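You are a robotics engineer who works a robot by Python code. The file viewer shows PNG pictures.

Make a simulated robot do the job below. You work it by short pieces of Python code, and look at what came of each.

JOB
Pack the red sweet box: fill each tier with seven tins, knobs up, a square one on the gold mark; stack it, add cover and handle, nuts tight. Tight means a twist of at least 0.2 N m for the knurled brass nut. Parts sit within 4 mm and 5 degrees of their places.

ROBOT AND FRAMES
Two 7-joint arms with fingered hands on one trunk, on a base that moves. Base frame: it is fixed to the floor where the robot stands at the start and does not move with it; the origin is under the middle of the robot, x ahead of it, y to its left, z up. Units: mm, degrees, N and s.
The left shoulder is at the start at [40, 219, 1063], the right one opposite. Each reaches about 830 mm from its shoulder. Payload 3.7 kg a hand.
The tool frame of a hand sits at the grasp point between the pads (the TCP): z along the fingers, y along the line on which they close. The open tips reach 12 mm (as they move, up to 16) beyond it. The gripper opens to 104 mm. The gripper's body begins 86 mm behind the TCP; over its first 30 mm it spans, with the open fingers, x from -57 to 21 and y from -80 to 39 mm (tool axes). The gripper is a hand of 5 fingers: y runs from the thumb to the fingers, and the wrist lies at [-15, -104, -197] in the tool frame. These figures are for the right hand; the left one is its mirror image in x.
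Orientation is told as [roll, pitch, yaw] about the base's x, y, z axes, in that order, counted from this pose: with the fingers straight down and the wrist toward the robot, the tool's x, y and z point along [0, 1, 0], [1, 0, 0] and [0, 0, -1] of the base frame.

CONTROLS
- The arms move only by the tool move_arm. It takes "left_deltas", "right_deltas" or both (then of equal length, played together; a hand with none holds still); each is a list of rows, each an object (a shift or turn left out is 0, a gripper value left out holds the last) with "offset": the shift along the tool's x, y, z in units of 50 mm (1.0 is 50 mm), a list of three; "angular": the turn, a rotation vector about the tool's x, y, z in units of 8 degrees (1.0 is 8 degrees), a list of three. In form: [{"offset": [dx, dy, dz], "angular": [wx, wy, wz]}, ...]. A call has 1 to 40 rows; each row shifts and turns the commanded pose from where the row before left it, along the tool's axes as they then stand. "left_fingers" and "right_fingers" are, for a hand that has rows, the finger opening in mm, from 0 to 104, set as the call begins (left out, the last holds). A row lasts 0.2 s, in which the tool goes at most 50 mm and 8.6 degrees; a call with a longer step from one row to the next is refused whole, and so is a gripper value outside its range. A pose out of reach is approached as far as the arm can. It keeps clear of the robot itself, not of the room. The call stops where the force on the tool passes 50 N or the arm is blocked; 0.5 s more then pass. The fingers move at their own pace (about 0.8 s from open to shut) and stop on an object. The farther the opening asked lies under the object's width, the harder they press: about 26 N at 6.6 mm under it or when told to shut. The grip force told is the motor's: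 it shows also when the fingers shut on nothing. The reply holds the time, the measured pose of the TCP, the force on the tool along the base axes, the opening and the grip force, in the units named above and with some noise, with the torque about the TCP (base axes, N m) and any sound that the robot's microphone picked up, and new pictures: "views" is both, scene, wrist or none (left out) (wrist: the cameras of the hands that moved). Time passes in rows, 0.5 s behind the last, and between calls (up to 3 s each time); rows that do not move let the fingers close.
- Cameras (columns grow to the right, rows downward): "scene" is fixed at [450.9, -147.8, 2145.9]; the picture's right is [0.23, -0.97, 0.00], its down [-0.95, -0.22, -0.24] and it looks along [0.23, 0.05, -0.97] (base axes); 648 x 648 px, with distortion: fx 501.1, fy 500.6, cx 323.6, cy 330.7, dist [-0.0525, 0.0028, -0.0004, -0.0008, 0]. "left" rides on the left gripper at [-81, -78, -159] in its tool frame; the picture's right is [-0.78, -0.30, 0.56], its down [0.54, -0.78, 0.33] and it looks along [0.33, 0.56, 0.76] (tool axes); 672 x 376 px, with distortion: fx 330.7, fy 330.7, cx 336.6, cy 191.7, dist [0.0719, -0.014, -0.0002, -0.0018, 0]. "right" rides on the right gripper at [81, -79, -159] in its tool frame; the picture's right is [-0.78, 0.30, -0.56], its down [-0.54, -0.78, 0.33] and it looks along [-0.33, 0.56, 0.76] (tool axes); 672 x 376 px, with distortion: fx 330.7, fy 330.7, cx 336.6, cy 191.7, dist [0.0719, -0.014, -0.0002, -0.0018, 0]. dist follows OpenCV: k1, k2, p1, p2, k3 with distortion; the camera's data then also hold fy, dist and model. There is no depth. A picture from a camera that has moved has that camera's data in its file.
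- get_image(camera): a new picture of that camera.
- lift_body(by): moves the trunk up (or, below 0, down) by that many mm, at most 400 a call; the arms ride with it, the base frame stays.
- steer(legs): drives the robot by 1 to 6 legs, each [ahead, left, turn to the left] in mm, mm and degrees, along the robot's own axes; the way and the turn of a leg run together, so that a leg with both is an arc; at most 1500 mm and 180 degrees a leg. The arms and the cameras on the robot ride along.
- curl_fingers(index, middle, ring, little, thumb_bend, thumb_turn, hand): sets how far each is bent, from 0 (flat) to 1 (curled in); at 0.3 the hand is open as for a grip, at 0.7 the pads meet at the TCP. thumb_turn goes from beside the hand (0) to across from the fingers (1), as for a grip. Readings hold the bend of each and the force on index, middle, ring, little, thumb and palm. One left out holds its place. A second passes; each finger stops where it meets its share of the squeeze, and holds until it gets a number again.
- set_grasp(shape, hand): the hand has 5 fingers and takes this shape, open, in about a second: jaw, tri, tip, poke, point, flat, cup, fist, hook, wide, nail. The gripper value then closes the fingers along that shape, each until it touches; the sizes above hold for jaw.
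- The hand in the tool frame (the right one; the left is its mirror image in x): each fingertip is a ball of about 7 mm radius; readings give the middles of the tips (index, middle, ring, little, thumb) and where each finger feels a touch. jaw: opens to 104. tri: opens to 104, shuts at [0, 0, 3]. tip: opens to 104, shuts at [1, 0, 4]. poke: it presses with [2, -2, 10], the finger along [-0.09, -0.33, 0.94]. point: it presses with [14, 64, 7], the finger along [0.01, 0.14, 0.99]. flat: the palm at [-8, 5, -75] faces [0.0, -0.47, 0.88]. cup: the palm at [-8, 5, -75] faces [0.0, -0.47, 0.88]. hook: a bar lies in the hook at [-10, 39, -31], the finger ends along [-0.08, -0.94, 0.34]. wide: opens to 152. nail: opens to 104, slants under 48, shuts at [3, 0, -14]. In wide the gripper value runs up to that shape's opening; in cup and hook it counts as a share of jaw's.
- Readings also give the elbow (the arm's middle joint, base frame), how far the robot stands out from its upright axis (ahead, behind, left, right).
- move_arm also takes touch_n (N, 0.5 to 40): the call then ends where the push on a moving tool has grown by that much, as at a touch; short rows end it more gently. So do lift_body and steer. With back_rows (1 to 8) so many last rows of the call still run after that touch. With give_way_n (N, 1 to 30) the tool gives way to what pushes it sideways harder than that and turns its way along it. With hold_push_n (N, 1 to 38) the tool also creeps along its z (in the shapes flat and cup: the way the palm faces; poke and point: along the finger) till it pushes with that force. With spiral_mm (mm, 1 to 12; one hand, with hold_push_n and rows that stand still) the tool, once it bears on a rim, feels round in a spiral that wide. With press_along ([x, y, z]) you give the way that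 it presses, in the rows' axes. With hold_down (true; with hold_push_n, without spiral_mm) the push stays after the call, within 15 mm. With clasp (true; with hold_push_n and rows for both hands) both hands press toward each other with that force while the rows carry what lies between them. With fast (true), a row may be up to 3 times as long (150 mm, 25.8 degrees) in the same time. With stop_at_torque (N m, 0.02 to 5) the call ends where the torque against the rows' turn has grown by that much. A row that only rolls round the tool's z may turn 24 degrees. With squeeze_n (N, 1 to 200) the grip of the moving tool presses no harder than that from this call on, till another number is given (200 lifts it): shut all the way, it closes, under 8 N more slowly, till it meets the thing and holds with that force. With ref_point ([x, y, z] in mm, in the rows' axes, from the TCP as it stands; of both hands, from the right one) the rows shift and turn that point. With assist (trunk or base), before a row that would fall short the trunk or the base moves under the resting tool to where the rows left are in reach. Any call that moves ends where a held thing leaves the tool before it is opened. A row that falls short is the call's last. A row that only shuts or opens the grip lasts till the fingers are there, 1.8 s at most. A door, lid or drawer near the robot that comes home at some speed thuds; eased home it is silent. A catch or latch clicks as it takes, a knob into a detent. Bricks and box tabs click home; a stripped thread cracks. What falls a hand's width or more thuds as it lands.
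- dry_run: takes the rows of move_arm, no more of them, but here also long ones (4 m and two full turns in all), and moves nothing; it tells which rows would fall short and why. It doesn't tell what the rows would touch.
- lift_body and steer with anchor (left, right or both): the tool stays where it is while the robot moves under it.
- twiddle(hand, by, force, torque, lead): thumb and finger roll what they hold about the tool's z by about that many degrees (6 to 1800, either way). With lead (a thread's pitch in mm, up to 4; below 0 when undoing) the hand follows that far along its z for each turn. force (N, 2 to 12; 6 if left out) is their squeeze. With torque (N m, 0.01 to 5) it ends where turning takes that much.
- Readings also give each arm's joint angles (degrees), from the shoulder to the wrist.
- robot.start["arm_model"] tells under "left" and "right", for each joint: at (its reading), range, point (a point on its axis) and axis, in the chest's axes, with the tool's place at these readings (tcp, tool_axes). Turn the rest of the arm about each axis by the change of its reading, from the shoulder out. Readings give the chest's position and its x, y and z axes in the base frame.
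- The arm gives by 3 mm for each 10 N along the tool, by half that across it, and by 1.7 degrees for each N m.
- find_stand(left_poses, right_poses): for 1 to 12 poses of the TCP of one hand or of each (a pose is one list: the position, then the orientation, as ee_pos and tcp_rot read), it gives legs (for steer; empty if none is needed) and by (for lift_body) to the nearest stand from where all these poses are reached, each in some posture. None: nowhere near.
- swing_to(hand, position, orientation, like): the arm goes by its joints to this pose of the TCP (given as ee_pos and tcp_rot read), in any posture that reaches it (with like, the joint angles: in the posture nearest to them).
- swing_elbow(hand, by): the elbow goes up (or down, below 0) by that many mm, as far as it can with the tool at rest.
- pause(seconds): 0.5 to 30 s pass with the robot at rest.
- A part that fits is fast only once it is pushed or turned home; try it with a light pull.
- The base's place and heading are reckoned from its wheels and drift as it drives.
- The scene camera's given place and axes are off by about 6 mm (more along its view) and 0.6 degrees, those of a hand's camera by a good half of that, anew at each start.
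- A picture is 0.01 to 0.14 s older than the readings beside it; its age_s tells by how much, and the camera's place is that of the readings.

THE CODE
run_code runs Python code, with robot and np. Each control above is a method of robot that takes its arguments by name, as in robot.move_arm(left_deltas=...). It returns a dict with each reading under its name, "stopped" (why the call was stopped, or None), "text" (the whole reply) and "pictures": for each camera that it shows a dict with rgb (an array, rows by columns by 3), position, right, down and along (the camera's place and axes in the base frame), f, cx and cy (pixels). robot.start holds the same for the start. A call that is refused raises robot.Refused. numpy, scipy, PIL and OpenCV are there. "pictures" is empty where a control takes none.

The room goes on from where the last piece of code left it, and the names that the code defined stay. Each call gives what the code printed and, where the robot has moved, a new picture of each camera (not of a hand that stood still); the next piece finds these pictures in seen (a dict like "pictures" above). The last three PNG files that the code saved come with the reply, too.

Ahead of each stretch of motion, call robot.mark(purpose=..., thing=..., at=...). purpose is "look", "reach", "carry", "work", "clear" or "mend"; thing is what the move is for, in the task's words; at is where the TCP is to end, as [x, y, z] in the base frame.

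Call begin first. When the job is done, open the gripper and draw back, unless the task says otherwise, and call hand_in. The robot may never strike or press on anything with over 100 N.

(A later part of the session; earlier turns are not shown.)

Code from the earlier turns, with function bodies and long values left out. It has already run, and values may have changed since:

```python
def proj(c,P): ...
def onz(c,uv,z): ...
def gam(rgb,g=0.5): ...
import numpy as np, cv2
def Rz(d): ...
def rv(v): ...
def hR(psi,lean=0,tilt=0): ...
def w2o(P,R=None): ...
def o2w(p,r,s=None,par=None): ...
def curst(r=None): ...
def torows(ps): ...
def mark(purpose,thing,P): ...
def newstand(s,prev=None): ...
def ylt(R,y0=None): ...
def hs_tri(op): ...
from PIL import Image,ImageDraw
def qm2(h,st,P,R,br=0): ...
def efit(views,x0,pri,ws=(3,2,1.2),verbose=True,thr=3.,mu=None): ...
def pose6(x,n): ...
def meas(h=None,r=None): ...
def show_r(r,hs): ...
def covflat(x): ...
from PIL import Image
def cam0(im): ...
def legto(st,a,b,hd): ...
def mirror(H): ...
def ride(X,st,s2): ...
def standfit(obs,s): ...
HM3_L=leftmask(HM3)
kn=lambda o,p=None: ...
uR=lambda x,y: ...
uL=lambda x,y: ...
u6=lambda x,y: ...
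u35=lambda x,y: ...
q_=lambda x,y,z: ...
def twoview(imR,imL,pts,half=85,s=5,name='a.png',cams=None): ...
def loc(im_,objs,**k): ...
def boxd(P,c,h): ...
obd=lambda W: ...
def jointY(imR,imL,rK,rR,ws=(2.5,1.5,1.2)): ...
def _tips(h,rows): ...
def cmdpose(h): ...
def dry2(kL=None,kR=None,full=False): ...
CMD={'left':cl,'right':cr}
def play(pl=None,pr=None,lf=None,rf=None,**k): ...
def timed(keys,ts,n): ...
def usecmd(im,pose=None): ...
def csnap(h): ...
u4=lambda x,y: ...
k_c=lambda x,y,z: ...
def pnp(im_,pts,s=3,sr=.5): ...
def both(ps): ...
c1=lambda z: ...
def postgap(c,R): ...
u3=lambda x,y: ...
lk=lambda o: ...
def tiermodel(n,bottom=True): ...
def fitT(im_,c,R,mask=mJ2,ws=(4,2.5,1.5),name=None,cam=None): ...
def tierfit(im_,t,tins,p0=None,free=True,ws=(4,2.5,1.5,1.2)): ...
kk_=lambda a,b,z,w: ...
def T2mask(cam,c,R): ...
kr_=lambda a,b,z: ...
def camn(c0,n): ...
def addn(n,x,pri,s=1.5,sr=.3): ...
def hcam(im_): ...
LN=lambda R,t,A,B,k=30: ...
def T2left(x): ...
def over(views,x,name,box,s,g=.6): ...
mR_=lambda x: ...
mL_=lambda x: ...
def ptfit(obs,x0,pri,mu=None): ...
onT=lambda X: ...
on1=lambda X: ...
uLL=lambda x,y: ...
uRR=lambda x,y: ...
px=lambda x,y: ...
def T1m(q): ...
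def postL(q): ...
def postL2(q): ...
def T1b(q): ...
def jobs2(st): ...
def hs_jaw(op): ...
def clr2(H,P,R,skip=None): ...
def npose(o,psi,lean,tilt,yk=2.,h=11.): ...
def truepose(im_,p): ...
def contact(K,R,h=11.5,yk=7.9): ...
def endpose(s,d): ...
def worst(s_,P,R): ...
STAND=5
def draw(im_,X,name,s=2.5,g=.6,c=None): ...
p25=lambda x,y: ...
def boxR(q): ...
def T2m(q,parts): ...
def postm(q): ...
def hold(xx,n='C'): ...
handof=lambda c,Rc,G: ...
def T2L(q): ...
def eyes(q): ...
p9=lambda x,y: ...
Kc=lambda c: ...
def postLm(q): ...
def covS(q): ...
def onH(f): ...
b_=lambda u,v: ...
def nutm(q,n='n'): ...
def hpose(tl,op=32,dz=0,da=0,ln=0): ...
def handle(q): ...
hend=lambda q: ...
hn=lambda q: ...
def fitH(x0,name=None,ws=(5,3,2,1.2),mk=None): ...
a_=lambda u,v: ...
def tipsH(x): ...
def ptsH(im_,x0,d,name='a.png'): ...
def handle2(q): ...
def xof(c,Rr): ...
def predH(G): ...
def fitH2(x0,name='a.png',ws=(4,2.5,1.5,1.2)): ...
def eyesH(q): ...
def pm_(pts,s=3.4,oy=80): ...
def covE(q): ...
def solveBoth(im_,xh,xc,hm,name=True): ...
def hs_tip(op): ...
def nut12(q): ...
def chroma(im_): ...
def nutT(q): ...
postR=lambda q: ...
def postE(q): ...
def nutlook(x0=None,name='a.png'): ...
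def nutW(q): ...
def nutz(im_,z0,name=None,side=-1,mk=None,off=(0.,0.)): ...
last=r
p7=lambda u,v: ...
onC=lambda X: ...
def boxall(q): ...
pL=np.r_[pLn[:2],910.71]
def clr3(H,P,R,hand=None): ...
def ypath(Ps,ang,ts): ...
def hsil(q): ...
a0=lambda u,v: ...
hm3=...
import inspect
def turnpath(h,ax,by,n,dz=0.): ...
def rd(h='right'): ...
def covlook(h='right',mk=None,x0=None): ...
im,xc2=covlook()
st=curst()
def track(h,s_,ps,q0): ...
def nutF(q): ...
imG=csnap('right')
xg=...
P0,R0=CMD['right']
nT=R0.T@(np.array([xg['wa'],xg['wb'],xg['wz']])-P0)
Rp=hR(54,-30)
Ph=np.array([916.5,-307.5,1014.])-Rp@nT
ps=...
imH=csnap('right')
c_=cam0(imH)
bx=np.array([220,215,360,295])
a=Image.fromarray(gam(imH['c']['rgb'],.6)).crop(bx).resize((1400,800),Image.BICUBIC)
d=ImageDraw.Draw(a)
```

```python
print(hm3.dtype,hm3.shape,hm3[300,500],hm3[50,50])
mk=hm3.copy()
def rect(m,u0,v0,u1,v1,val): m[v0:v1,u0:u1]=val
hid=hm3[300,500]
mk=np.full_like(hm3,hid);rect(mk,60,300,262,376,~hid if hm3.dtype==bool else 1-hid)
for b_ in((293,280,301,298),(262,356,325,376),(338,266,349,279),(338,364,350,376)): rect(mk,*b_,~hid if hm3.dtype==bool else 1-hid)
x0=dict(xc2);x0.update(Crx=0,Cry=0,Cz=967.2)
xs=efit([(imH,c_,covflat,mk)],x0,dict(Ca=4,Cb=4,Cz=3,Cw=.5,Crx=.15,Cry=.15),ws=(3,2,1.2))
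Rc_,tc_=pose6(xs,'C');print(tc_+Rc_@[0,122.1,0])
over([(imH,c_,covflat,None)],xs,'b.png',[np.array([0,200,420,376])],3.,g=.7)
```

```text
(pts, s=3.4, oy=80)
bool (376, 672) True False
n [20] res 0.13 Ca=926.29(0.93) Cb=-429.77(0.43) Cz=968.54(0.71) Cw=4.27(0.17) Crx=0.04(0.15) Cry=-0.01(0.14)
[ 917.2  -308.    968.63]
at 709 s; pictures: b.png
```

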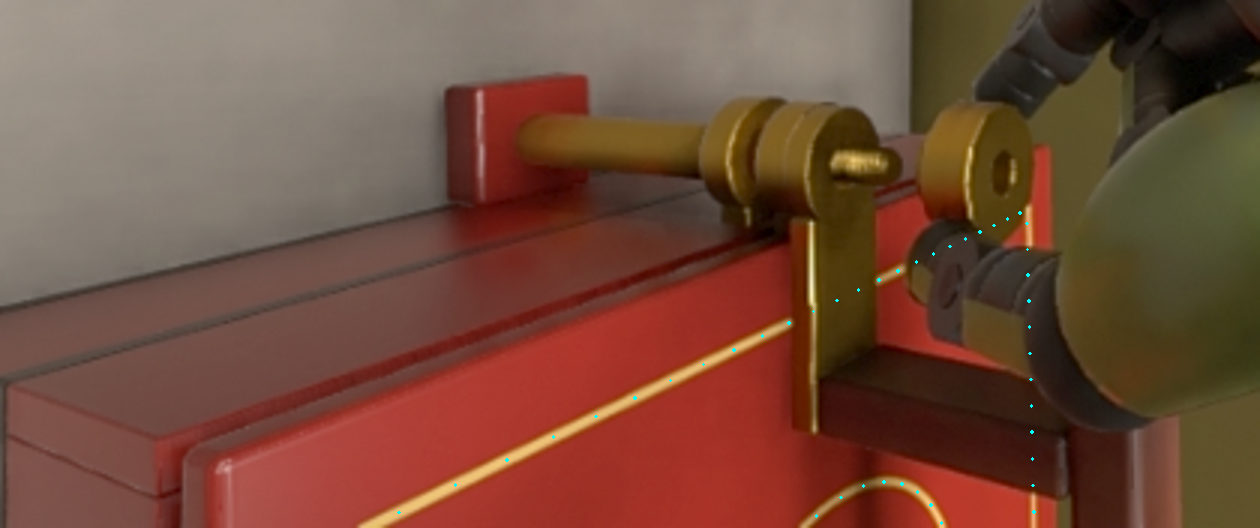

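```python
P,R=CMD['right']
def nutF2(q):
    t=P+R@[q['nx'],q['ny'],q['nz']];Rr=rv([q['ra'],q['rb'],0]);return [('c',Rr,t,-.3,12.85,95,250),('c',Rr,t,-q['wh'],12.85,-45,75),('c',Rr,t,-.3,3.9,-80,80)]
xn=efit([(imH,c_,nutF2,None)],dict(nx=-2.45,ny=.15,nz=-1.47,ra=0,rb=0,wh=10.5),dict(nx=2,ny=.02,nz=2,ra=3,rb=3,wh=.2),ws=(2,1.2),verbose=2)
xg2=efit([(imG,cam0(imG),lambda q:nutF(q),None)],dict(wa=1031.9,wb=-677.,wz=882.,wh=10.5),dict(wa=2,wb=2,wz=2,wh=.2),ws=(2,1.2),verbose=2)
nt=P+R@[xn['nx'],xn['ny'],xn['nz']];print('nut top',nt)
def onplane_a(c,uv,a0):
    f=lambda z:onz(c,np.array([uv],float),z)[0]
    p0,p1=f(960.),f(990.);t=(a0-p0[0])/(p1[0]-p0[0]);return p0+t*(p1-p0)
for nm,uv in(('post tip',(297.4,255.2)),('foot top',(280.6,254.3)),('post at foot',(281,254.6)),('base',(178,246.5))): print(nm,onplane_a(c_,uv,917.2))
over([(imH,c_,nutF2,None)],xn,'a.png',[np.array([260,215,360,295])],10.,g=.6)
```

```text
n [46] res 0.26 nx=-1.80(0.14) ny=0.15(0.02) nz=-2.22(0.23) ra=-0.34(0.72) rb=-0.22(0.57) wh=10.43(0.12)
n [50] res 0.38 wa=1031.26(0.94) wb=-676.62(0.12) wz=882.35(0.53) wh=10.41(0.15)
nut top [ 914.27 -306.73 1015.15]
post tip [ 917.2  -307.87  987.33]
foot top [ 917.2  -308.21  974.21]
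post at foot [ 917.2  -308.38  974.54]
base [ 917.2  -308.69  874.56]
at 709 s; pictures: a.png
```

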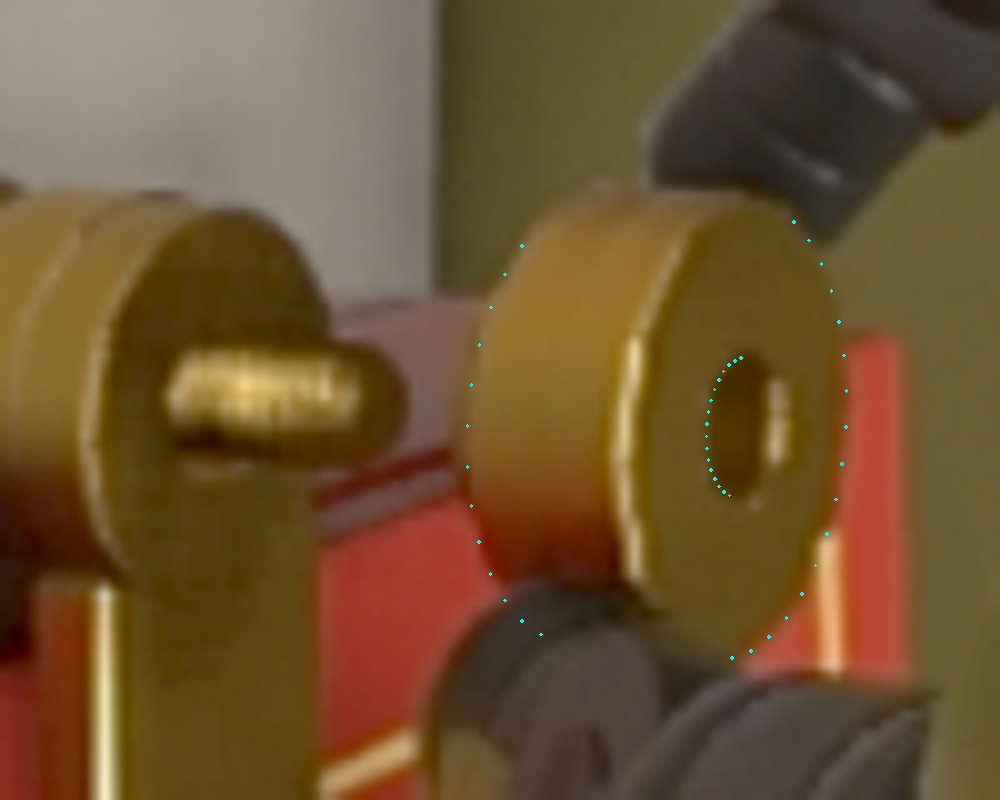

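```python
P0,R0=CMD['right'];sh=np.array([2.6,-1.1,0])
ps=[(P0,R0),(P0+.4*sh+[0,0,-2],R0),(P0+.85*sh+[0,0,-6],R0),(P0+sh+[0,0,-10],R0)]+[(P0+sh+[0,0,-z],R0) for z in np.arange(12,24.1,1.2)]
r=play(pr=ps,touch_n=1.5);rd()
print('went down',P0[2]-CMD['right'][0][2],P0[2]-meas('right')[0][2])
imJ=csnap('right');c_=cam0(imJ);P,R=CMD['right']
xn2=efit([(imJ,c_,nutF2,None)],xn,dict(nx=2,ny=.02,nz=2,ra=3,rb=3,wh=.2),ws=(2,1.2),verbose=2)
print(P+R@[xn2['nx'],xn2['ny'],xn2['nz']])
over([(imJ,c_,nutF2,None)],xn2,'a.png',[np.array([250,215,360,295])],10.,g=.6)
```

```text
R t=712.0 P [ 914.69 -308.71  995.4 ] ylt [ 53.99 -29.8    0.12] F [-0.8, 0.6, -0.5] M [0.03, 0.01, -0.02] open 21.6 grip 7.1 [5.6, 0.0, 0.1, 0.0, 6.4, 0.0] q [104, 50, -108, 96, 54, -63, 30] elb [ 714. -627. 1212.]
  STOP: stopped in row 11 (right hand): the force on the tool changed by as much as was asked; the commanded pose now lies on the row's line, as far along as the tool got
    right meas-cmd [-1.29 -1.09  0.7 ] cmd-goal [-0.43  0.07  6.37]
right_force: [-0.8, 0.6, -0.5]; right_moment: [0.03, 0.01, -0.02]; right_grasp_force: 7.1; right_touch: [[-1.2, 14.1, 4.7], -, -, -, [2.2, -12.3, 2.3]] [[-0.1, 19.0, 4.1], [-9.1, -2.4, -58.8], [1.3, -17.4, 2.8]]
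went down 17.629611609662334 16.929611609662402
n [45] res 0.39 nx=-1.53(0.17) ny=0.15(0.02) nz=-2.98(0.28) ra=1.37(0.73) rb=2.10(0.57) wh=10.42(0.13)
[ 915.94 -307.4   998.05]
at 712 s; pictures: scene, right, a.png
```

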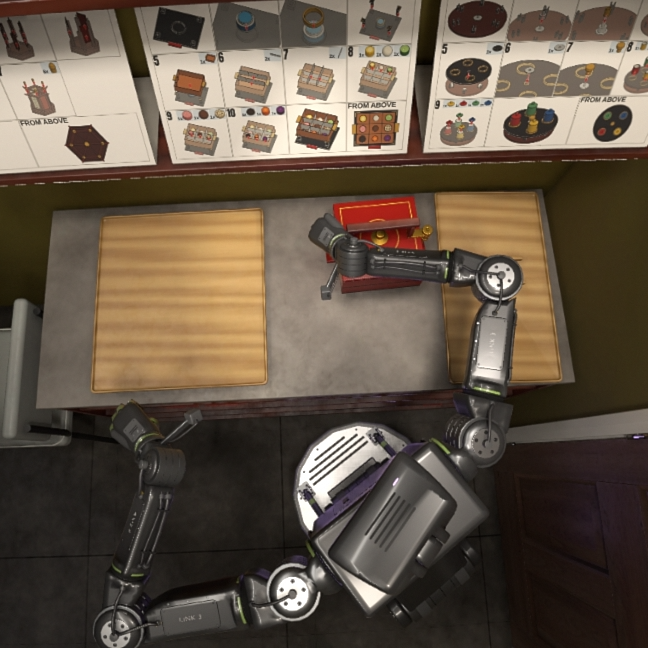

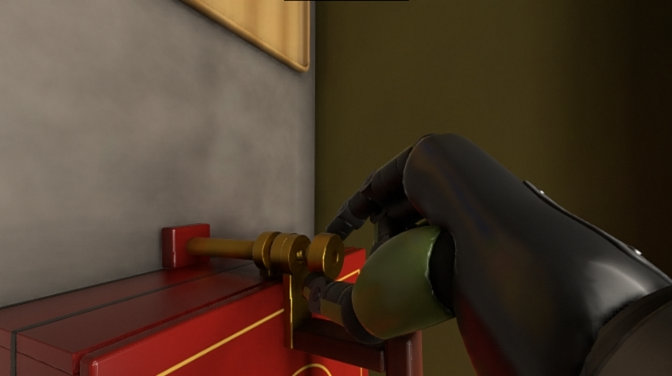

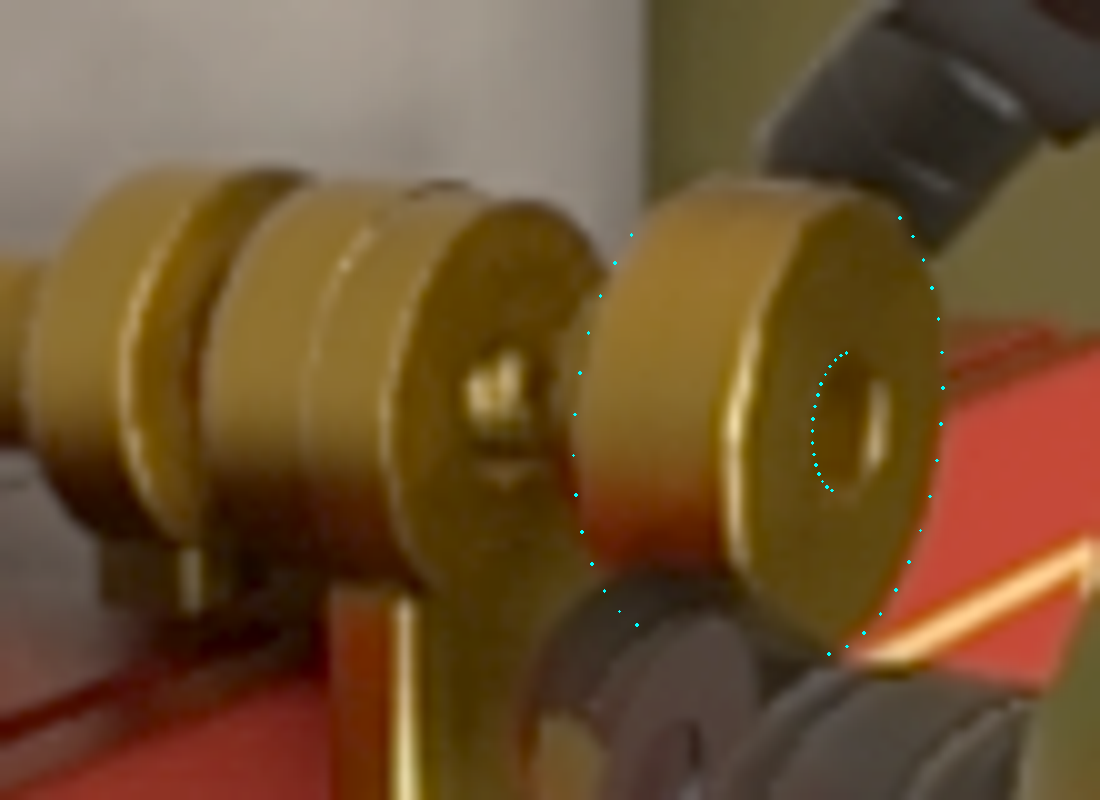

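```python
P0,R0=CMD['right'];sh=np.array([.4,.2,0])
ps=[(P0,R0)]+[(P0+sh*min(1,z/2)+[0,0,-z],R0) for z in np.arange(1,7.1,1.)]
r=play(pr=ps,touch_n=2.5);rd()
print('went down',P0[2]-CMD['right'][0][2],P0[2]-meas('right')[0][2])
imJ=csnap('right');c_=cam0(imJ);P,R=CMD['right']
xn2['ny']=(r['right_fingertips'][0][1]+r['right_fingertips'][4][1])/2
xn2=efit([(imJ,c_,nutF2,None)],xn2,dict(nx=2,ny=.02,nz=2,ra=3,rb=3,wh=.2),ws=(2,1.2),verbose=2)
print(P+R@[xn2['nx'],xn2['ny'],xn2['nz']])
over([(imJ,c_,nutF2,None)],xn2,'a.png',[np.array([250,215,360,295])],10.,g=.6)
```

```text
R t=714.1 P [ 915.92 -307.29  989.6 ] ylt [ 53.99 -29.8    0.12] F [-2.6, -0.8, 0.1] M [0.04, 0.01, -0.02] open 24.5 grip 7.1 [5.8, 0.0, 0.0, 0.0, 6.7, 0.0] q [103, 50, -108, 96, 54, -63, 30] elb [ 714. -626. 1208.]
  STOP: stopped in row 7 (right hand): the force on the tool changed by as much as was asked; the commanded pose now lies on the row's line, as far along as the tool got
    right meas-cmd [-0.49  0.09  0.3 ] cmd-goal [0.03 0.04 1.6 ]
right_force: [-2.6, -0.8, 0.1]; right_moment: [0.04, 0.01, -0.02]; right_grasp_force: 7.1; right_touch: [[-0.4, 12.9, 3.3], -, -, -, [1.0, -12.7, 2.5]] [[0.5, 16.2, 2.8], [-9.1, -2.4, -58.8], [0.5, -19.4, 2.6]]
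went down 5.400000000000091 5.100000000000023
n [46] res 0.37 nx=-0.75(0.17) ny=-1.60(0.02) nz=-4.79(0.28) ra=1.42(0.73) rb=-0.21(0.57) wh=10.38(0.13)
[ 914.07 -307.65  993.82]
at 714 s; pictures: scene, right, a.png
```

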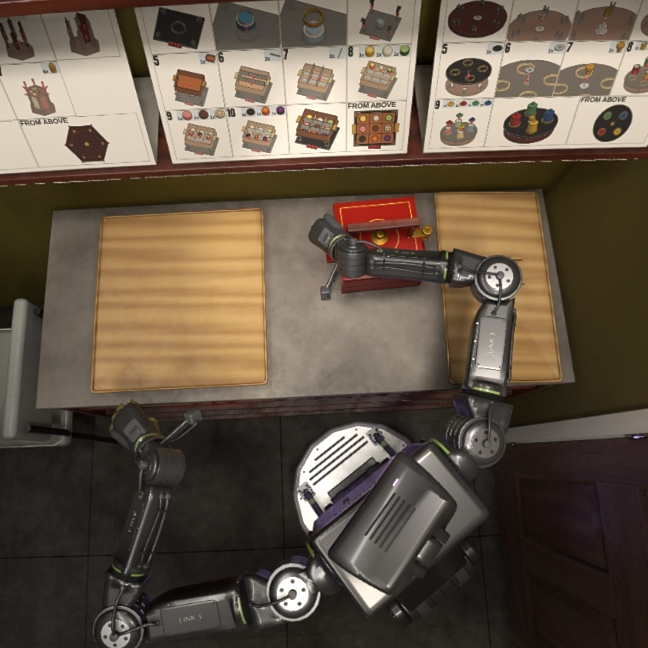

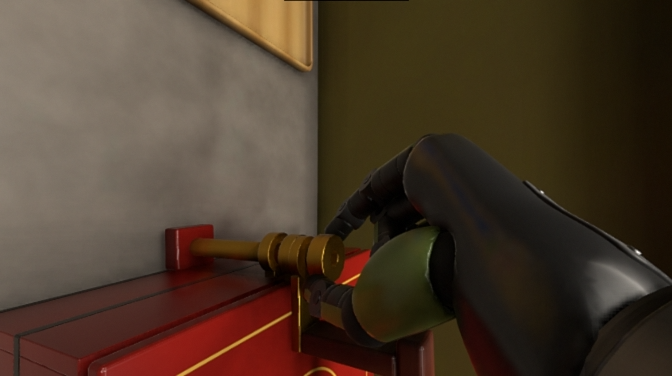

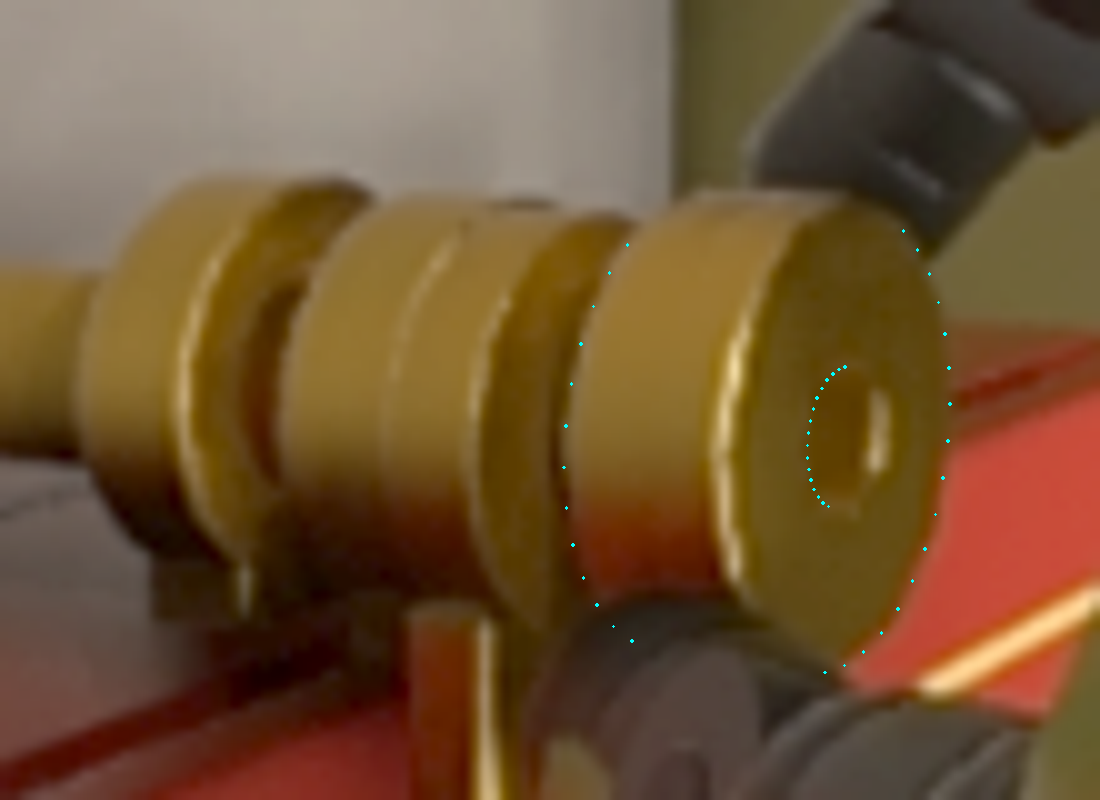

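```python
CMD['left']=cmdpose('left');PL0,RL0=CMD['left'];print(PL0,ylt(RL0),last['left_shape'])
st=curst();s6=[st[0],st[1],3.,st[3]]
P0,R0=CMD['right']
HR=np.array([922.,-588,1030])
pr=ypath([P0,P0+[-7,4,16],[868,-325,1028],[850,-430,1034],[875,-545,1033],HR],[(54,-30,0),(54,-30,0),(50,-26,0),(38,-16,0),(22,-4,0),(14,0,0)],[0,3,7,11,15,20]);pr=[pr[0]]+pr
print([min(clr3(hs_tip(36),P+[-.8,2.2,-.8],R).values()) for P,R in pr],clr3(hs_tri(104),HR,hR(14)))
HL=np.array([885.,-255,1035]);HLb=ride(HL,s6,st);psiL=-26+st[2]-3;print(HLb,psiL)
pl=[(PL0,RL0)]+timed([(PL0,RL0),(HLb,hR(psiL))],[0,20],20)
print(len(pl),len(pr),dry2(pl,pr))
print(qm2('left',st,HLb,hR(psiL)),[np.round(qm2('right',[st[0],st[1],h_,st[3]],HR,hR(14))[2]) for h_ in(35,20,3)])
print([np.round(worst([st[0],st[1],h_,st[3]],HR,hR(14))) for h_ in(35,20,3)],[np.round(worst(s6,[934,-551,985],hR(p))) for p in(-28,0,30)])
```

```text
[ 483.15  125.64 1045.  ] [ 48.94   0.05 -12.14] jaw
[10.2, 10.2, 12.7, 13.9, 16.0, 17.5, 22.1, 25.8, 30.5, 30.6, 31.2, 36.7, 38.6, 36.0, 30.0, 22.6, 16.9, 20.3, 30.7, 31.2, 34.6, 36.6] {'post': 46.9, 'room': 67.6, 'box': 60.8, 'handle': 50.8}
[ 703.16   65.14 1035.  ] 6.610908477459716
22 22 every row is in reach
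(np.float64(51.55980628273079), array([ 97.42,  28.56, -89.37,  68.08,  87.09, -60.04,  12.39]), array([ 306.15,   69.64, 1198.56])) [array([ 591., -804., 1252.]), array([ 603., -803., 1146.]), array([ 573., -777., 1196.])]
[array([  46., -813.]), array([  49., -809.]), array([  53., -777.])] [array([  42., -699.]), array([  51., -740.]), array([  52., -749.])]
at 714 s; pictures: scene
```

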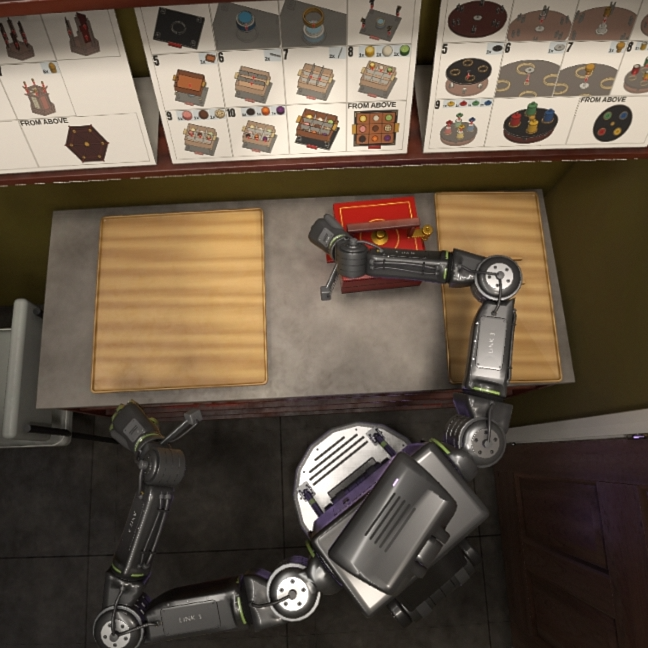

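```python
mark('clear','brass nut',HR)
r=play(pl=pl,pr=pr,rf=37)
```

```text
L t=720.2 P [ 702.87   64.93 1036.6 ] ylt [ 6.63 -0.    0.1 ] F [-0.7, 0.3, -0.5] M [0.01, -0.01, -0.02] open 25.0 grip 0.1 [0.1, 0.0, 0.0, 0.1, 0.0, 0.0] q [89, 28, -74, 69, 76, -68, 12] elb [ 309.   73. 1164.]
R t=720.2 P [ 922.01 -588.53 1030.  ] ylt [14.03  0.   -0.2 ] F [0.0, -0.5, -0.3] M [-0.01, 0.0, 0.01] open 39.0 grip 0.1 [0.0, 0.1, 0.0, 0.0, 0.0, 0.1] q [109, 91, -97, 99, 73, -70, 31] elb [ 602. -809. 1170.]
    left meas-cmd [-0.28 -0.21  1.6 ] cmd-goal [0. 0. 0.]
    right meas-cmd [ 0.01 -0.53  0.  ] cmd-goal [0. 0. 0.]
at 720 s; pictures: scene, right, left
```

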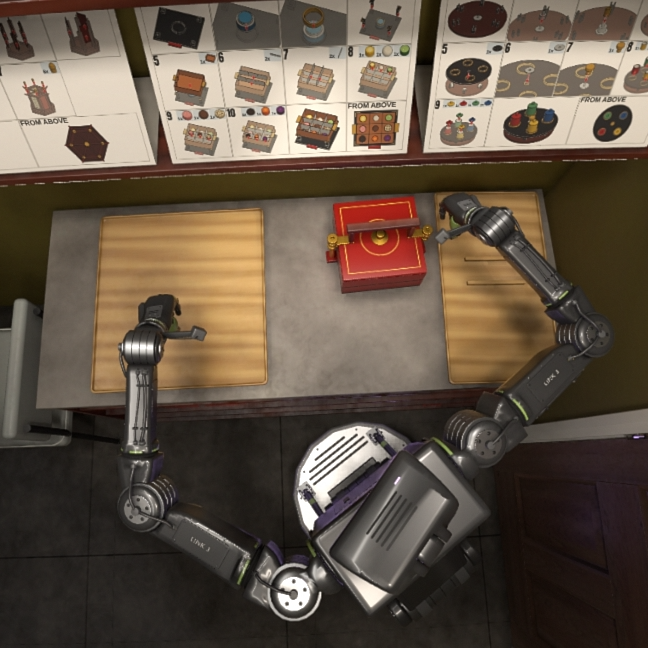

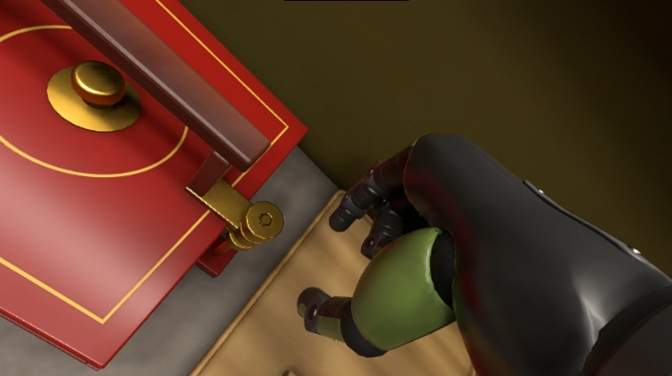

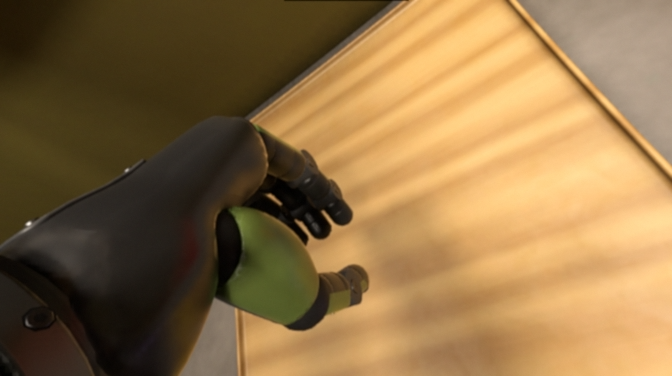

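```python
imA,xc3=covlook()
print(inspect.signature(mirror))
HLm=lambda op:hs_tip(op)*[-1,1,1,1]
print([min(clr3(HLm(104),ride(HLb,st,[st[0],st[1],h_,0]),hR(psiL+h_-st[2])).values()) for h_ in(20,12,8,5,3,1)])
mark('reach','brass nut',[917,-307,990])
last=robot.set_grasp(shape='tip',hand='left')
st=curst();leg=legto(st,st[0],st[1],3.);print(leg)
last=robot.steer(legs=[leg],anchor='right');print(last['stopped']);show_r(last,['left','right'])
STAND+=1;newstand(STAND)
print(curst())
```

```text
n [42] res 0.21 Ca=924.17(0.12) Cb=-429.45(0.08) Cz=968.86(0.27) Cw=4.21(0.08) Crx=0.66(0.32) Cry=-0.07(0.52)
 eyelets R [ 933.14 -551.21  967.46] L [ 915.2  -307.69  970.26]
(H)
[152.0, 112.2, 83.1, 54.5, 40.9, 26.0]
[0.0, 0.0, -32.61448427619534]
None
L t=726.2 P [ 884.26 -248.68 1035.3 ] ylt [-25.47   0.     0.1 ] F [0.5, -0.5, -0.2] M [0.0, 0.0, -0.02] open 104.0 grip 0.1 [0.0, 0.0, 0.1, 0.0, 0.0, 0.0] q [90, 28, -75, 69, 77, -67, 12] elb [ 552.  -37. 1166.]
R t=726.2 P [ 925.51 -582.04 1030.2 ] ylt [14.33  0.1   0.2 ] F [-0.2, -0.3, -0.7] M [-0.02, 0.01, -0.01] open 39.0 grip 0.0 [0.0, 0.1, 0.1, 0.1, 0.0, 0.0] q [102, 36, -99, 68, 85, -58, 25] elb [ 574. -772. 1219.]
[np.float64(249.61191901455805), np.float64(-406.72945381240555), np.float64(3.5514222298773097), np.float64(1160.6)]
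at 726 s; pictures: scene, right, left
```

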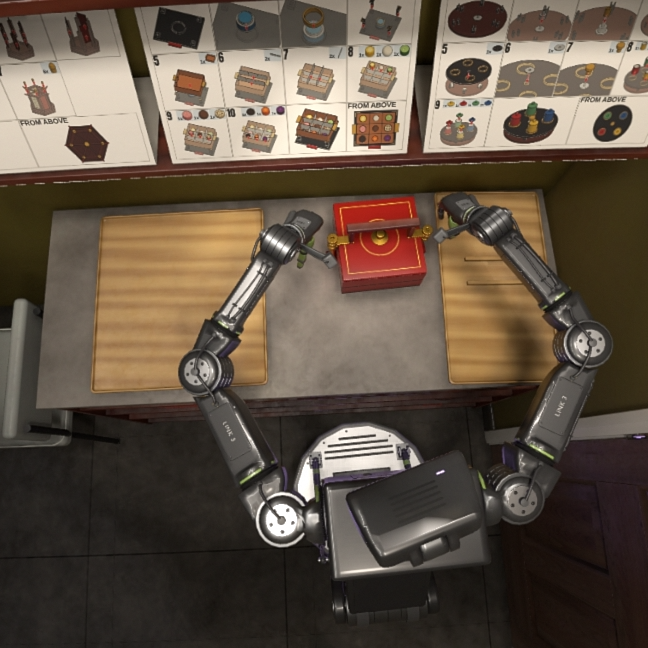

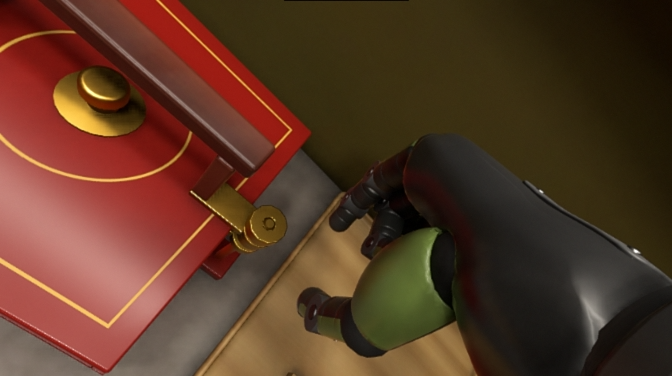

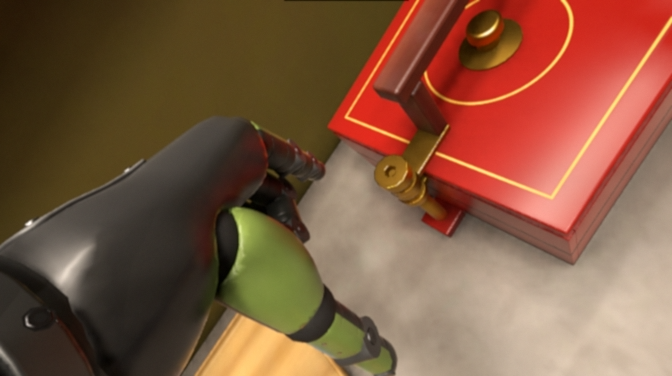

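```python
CMD['left']=cmdpose('left');CMD['right']=cmdpose('right')
sv={h:w2o(*CMD[h]) for h in CMD}
iR=csnap('right');iL=csnap('left')
xr=dict(xc2);xr.update(Ca=925.,Cb=-429.4,Cz=967.4,Cw=4.25,Crx=0,Cry=0);Rc_,tc_=pose6(xr,'C');g=xr['gl']
cn=lambda sx,sy:tc_+Rc_@[sx*g,sy*g,0]
obs=[(iR,cn(1,-1),np.array([290.3,129.3]),1.),(iR,cn(-1,-1),np.array([109,326.]),1.),(iL,cn(1,1),np.array([346,119.]),1.5),(iL,cn(-1,1),np.array([553,197.]),1.5)]
standfit(obs,STAND)
for h in CMD: CMD[h]=o2w(*sv[h]);print(h,CMD[h][0],ylt(CMD[h][1]),np.linalg.norm(CMD[h][0]-cmdpose(h)[0]))
usecmd(iR);usecmd(iL)
hmL=HM3_L.copy()
xR=efit([(iR,cam0(iR),covflat,hm3)],xr,dict(Ca=4,Cb=4,Cz=3,Cw=1,Crx=.3,Cry=.3),ws=(3,1.5,1.2))
xL=efit([(iL,cam0(iL),covflat,hmL)],xr,dict(Ca=4,Cb=4,Cz=3,Cw=1,Crx=.3,Cry=.3),ws=(4,2,1.5))
for x_,s_ in((xR,-1),(xL,1)):
    Rc_,tc_=pose6(x_,'C');print(tc_+Rc_@[0,s_*122.1,0])
over([(iL,cam0(iL),covflat,None)],xL,'a.png',[np.array([300,0,672,280])],3.,g=.7)
st=curst();print(st)
```

```text
[ 1.9  -0.65 -0.66] [-0.1 -0.3  0.3  0.3  0.2 -0.5 -0.2  0.7]
left [ 886.22 -251.64 1035.  ] [-26.07  -0.01   0.04] 2.842170943040401e-14
right [ 922.5  -584.18 1030.  ] [13.69  0.01  0.1 ] 0.0
n [40] res 0.16 Ca=925.49(0.11) Cb=-429.24(0.08) Cz=968.80(0.24) Cw=3.80(0.08) Crx=0.32(0.21) Cry=-0.09(0.26)
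n [73] res 0.08 Ca=925.07(0.15) Cb=-429.60(0.14) Cz=968.03(0.32) Cw=3.94(0.07) Crx=0.50(0.18) Cry=-0.02(0.14)
[ 933.58 -551.07  968.13]
[ 916.69 -307.79  969.09]
[np.float64(250.40058787103015), np.float64(-401.225349412353), np.float64(2.894120470761685), np.float64(1160.6)]
at 726 s; pictures: scene, a.png
```

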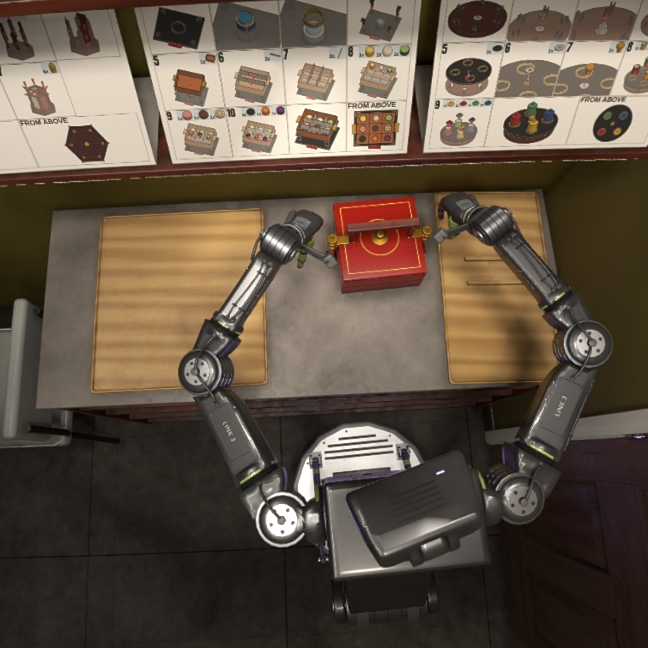

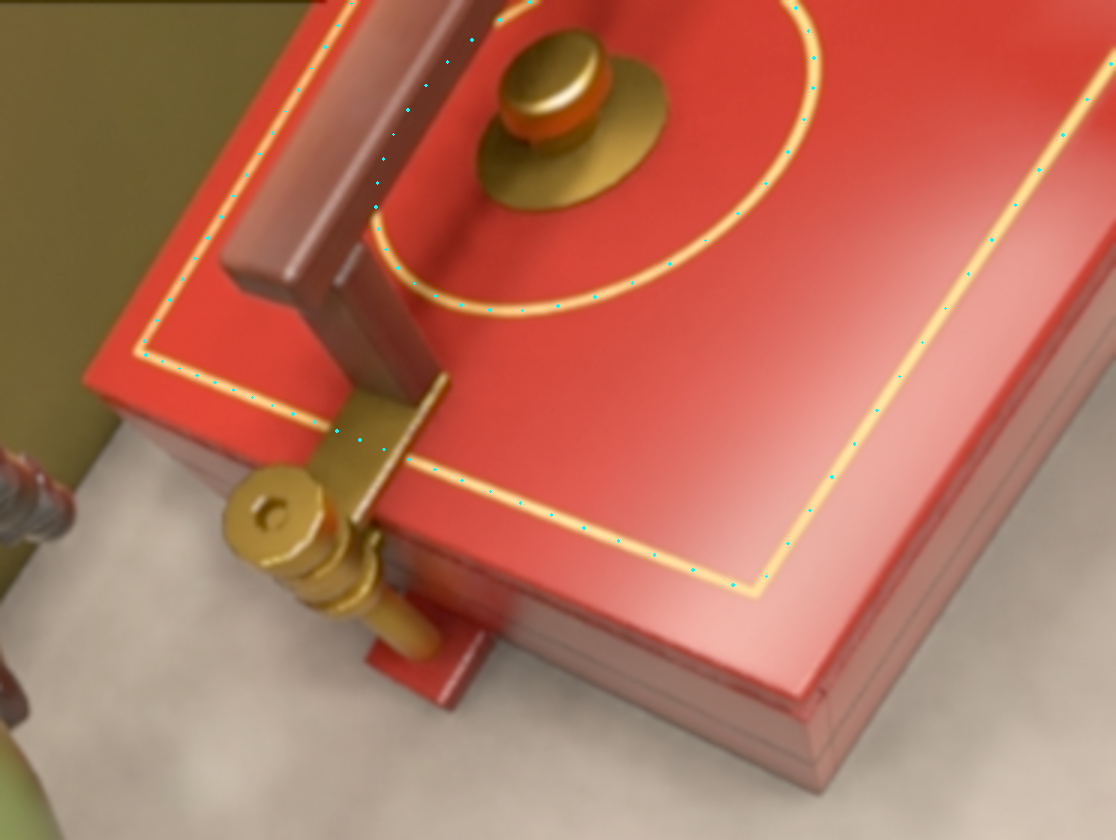

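```python
def nutH(im_,x_,side,z0,name=None,off=(0,0),free=False):
    c_=cam0(im_);Rc_,tc_=pose6(x_,'C');e=tc_+Rc_@[0,side*122.1,0];m=lambda q:nutW(q)[:1]
    x=efit([(im_,c_,m,None)],dict(wa=e[0]+off[0],wb=e[1]+off[1],wz=e[2]+z0),dict(wa=.5 if free else .02,wb=.5 if free else .02,wz=3),ws=(3,2,1.2),verbose=free)
    print(im_['id'],'nut top %.2f, over the cover %.2f'%(x['wz'],x['wz']-e[2]))
    if name:
        uv=proj(c_,np.array([[x['wa'],x['wb'],x['wz']-8]]))[0];over([(im_,c_,nutW,None)],x,name,[np.array([uv[0]-45,uv[1]-45,uv[0]+45,uv[1]+45]).astype(int)],9.,g=.7)
    return x
a_=nutH(iL,xL,1,24,'a.png',free=True);b_=nutH(iR,xR,-1,19,'b.png',free=True)
pL=np.array([916.8,-307.8,910.]);pR=np.array([933.4,-551.,910.]);HB=(Rz(3.9),np.array([925.2,-429.4,967.5]))
for psi in range(-50,61,10): print(psi,clr3(HLm(38),np.array([916.8,-307.8,989.]),hR(psi)),clr3(HLm(38),np.array([916.8,-307.8,985.]),hR(psi))['handle'],clr3(hs_tri(38)*[-1,1,1,1],np.array([916.8,-307.8,985.]),hR(psi))['handle'],round(qm2('left',st,np.array([916.8,-307.8,987.]),hR(psi))[0]))
```

```text
n [18] res 0.25 wa=916.69(0.48) wb=-307.62(0.15) wz=992.68(0.64)
L197 nut top 992.68, over the cover 23.59
n [18] res 0.29 wa=933.49(0.46) wb=-550.87(0.18) wz=988.87(0.79)
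R196 nut top 988.87, over the cover 20.74
-50 {'post': 10.3, 'room': 91.0, 'box': 10.5, 'handle': -4.6} -6.8 -8.3 22
-40 {'post': 10.3, 'room': 94.8, 'box': 10.5, 'handle': -0.2} -1.7 -3.6 36
-30 {'post': 10.3, 'room': 99.1, 'box': 10.5, 'handle': 4.9} 3.9 1.9 40
-20 {'post': 10.3, 'room': 103.3, 'box': 10.7, 'handle': 10.1} 9.4 7.6 40
-10 {'post': 10.3, 'room': 106.6, 'box': 11.8, 'handle': 15.4} 14.2 13.1 39
0 {'post': 10.3, 'room': 108.6, 'box': 13.8, 'handle': 20.5} 18.6 17.8 38
10 {'post': 10.3, 'room': 109.2, 'box': 14.6, 'handle': 24.7} 23.0 22.3 35
20 {'post': 10.3, 'room': 108.1, 'box': 12.7, 'handle': 22.8} 21.4 21.4 32
30 {'post': 10.3, 'room': 105.5, 'box': 11.7, 'handle': 17.5} 15.8 15.8 28
40 {'post': 10.3, 'room': 101.9, 'box': 11.5, 'handle': 11.8} 10.3 10.3 24
50 {'post': 10.3, 'room': 97.6, 'box': 11.5, 'handle': 6.2} 5.1 5.1 12
60 {'post': 10.3, 'room': 93.3, 'box': 11.5, 'handle': 0.4} -0.9 -0.9 -5
at 726 s; pictures: a.png, b.png
```

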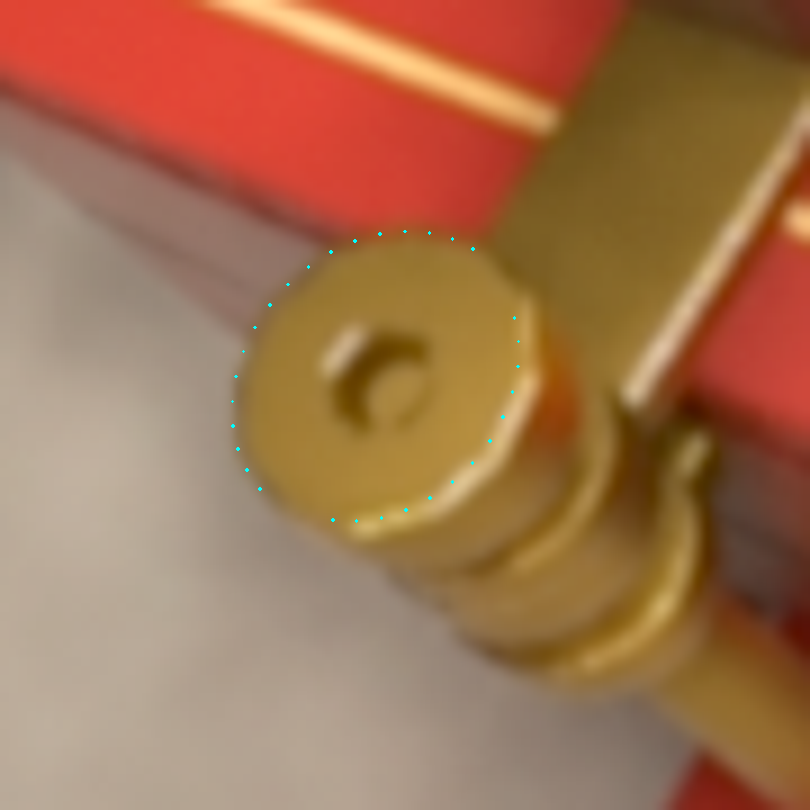

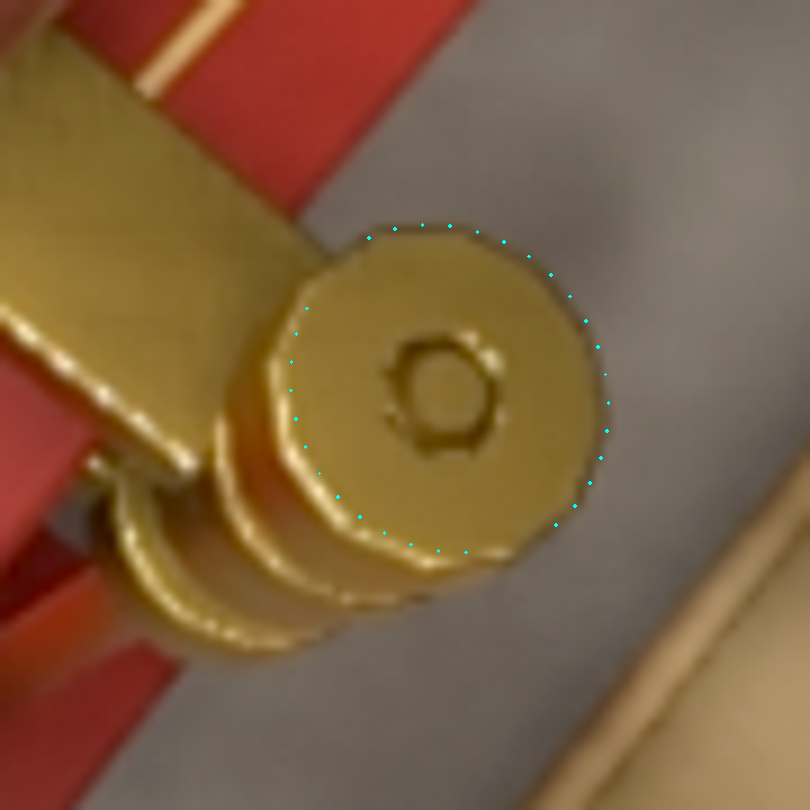

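```python
NLp=np.array([916.7,-307.7,991.])
P0,R0=CMD['left']
pl=ypath([P0,[903,-285,1026],NLp+[0,0,16],NLp],[(-26,0,0),(-10,0,0),(4,0,0),(5,0,0)],[0,5,10,15])
print([min(clr3(HLm(max(38,104-18*i)),P,R).values()) for i,(P,R) in enumerate(pl)])
d=dry2(pl,None);assert d.startswith('every row'),d
r=play(pl=pl,lf=38)
iL,xL2=covlook('left',HM3_L,xL)
a_=nutH(iL,xL2,1,24,'a.png',free=True);print(CMD['left'][0],np.array(last['left_fingertips'])[[0,4]])
```

```text
[44.7, 43.5, 40.8, 36.7, 31.8, 27.9, 24.9, 22.3, 20.5, 19.3, 18.0, 16.4, 15.1, 14.5, 13.2, 12.2]
L t=729.6 P [ 916.24 -306.26  991.  ] ylt [ 4.97  0.   -0.1 ] F [-0.2, -0.7, -0.5] M [0.01, -0.03, 0.04] open 38.5 grip 0.0 [0.0, 0.0, 0.0, 0.1, 0.0, 0.1] q [89, 13, -82, 61, 57, -72, 53] elb [ 588. -111. 1163.]
    left meas-cmd [-0.46  1.44  0.  ] cmd-goal [0. 0. 0.]
n [48] res 0.19 Ca=925.24(0.08) Cb=-430.04(0.07) Cz=968.31(0.18) Cw=4.07(0.09) Crx=0.78(0.16) Cry=0.33(0.11)
 eyelets R [ 933.91 -551.82  966.61] L [ 916.58 -308.26  970.01]
n [18] res 0.22 wa=916.40(0.32) wb=-308.32(0.37) wz=992.51(0.58)
L198 nut top 992.51, over the cover 22.50
[ 916.7 -307.7  991. ] [[ -0.1  25.8   4.1]
 [ -0.5 -27.2   3.1]]
at 730 s; pictures: scene, left, a.png
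```

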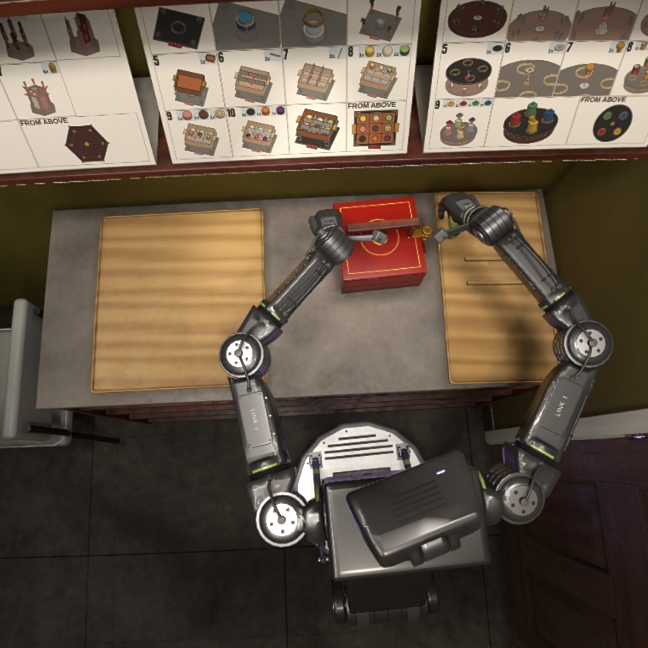

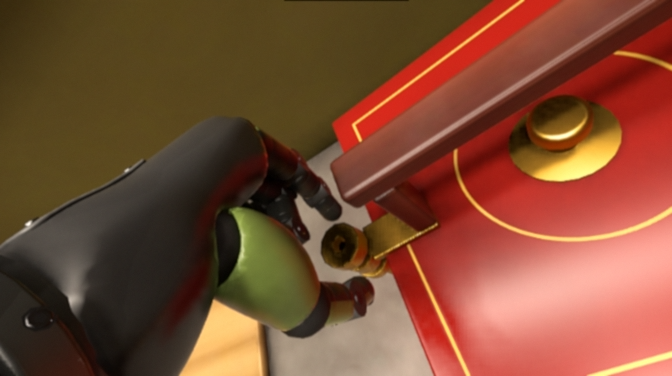

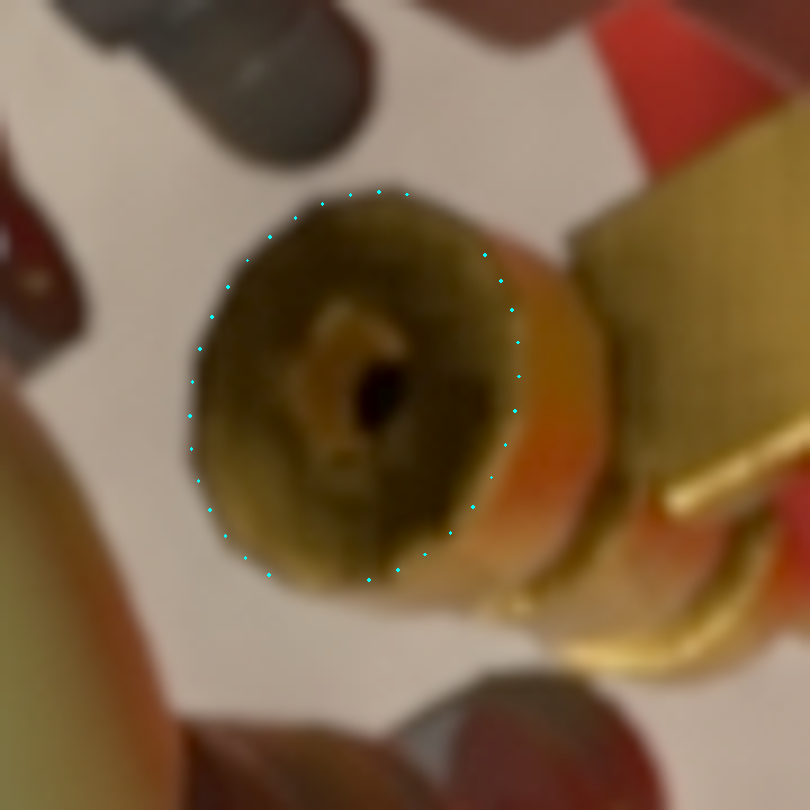

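```python
mark('work','brass nut',CMD['left'][0]-[0,0,2])
r=robot.twiddle(hand='left',by=540,force=6,lead=1.25);last=r;CMD['left']=cmdpose('left')
print([l for l in r['text'].split('\n') if not l.startswith(('left_','right_','chest','right j','left j','trunk','stands','robot x'))]);show_r(r,['left']);rd('left');print(CMD['left'][0],ylt(CMD['left'][1]))
iL,xL2=covlook('left',HM3_L,xL2)
a_=nutH(iL,xL2,1,21,'a.png',free=True)
```

```text
['clock: 764.0', 'fingers rolled: 540.0', 'strokes: 16']
L t=764.0 P [ 917.04 -307.44  990.7 ] ylt [ 4.97  0.1  -0.1 ] F [0.22, -0.11, -0.05] M [-0.01, -0.01, 0.03] open 31.8 grip 0.0 [0.0, 0.0, 0.0, 0.1, 0.0, 0.0] q [89, 13, -82, 61, 57, -72, 53] elb [ 584. -108. 1161.]
left_force: [-0.3, 0.2, 0.2]; left_mean force: [0.22, -0.11, -0.05]; left_moment: [-0.01, -0.01, 0.03]; left_grasp_force: 0.0 [[0.0, 23.2, 3.7], [8.0, -3.7, -51.0], [0.2, -22.7, 3.0]]
[ 916.57 -307.61  990.  ] [4.94 0.01 0.03]
n [47] res 0.18 Ca=925.15(0.08) Cb=-430.09(0.08) Cz=968.63(0.17) Cw=4.01(0.10) Crx=0.78(0.16) Cry=0.36(0.11)
 eyelets R [ 933.67 -551.88  966.92] L [ 916.62 -308.3   970.34]
n [18] res 0.27 wa=916.45(0.32) wb=-308.28(0.37) wz=990.46(0.59)
L199 nut top 990.46, over the cover 20.13
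at 764 s; pictures: scene, left, a.png
```

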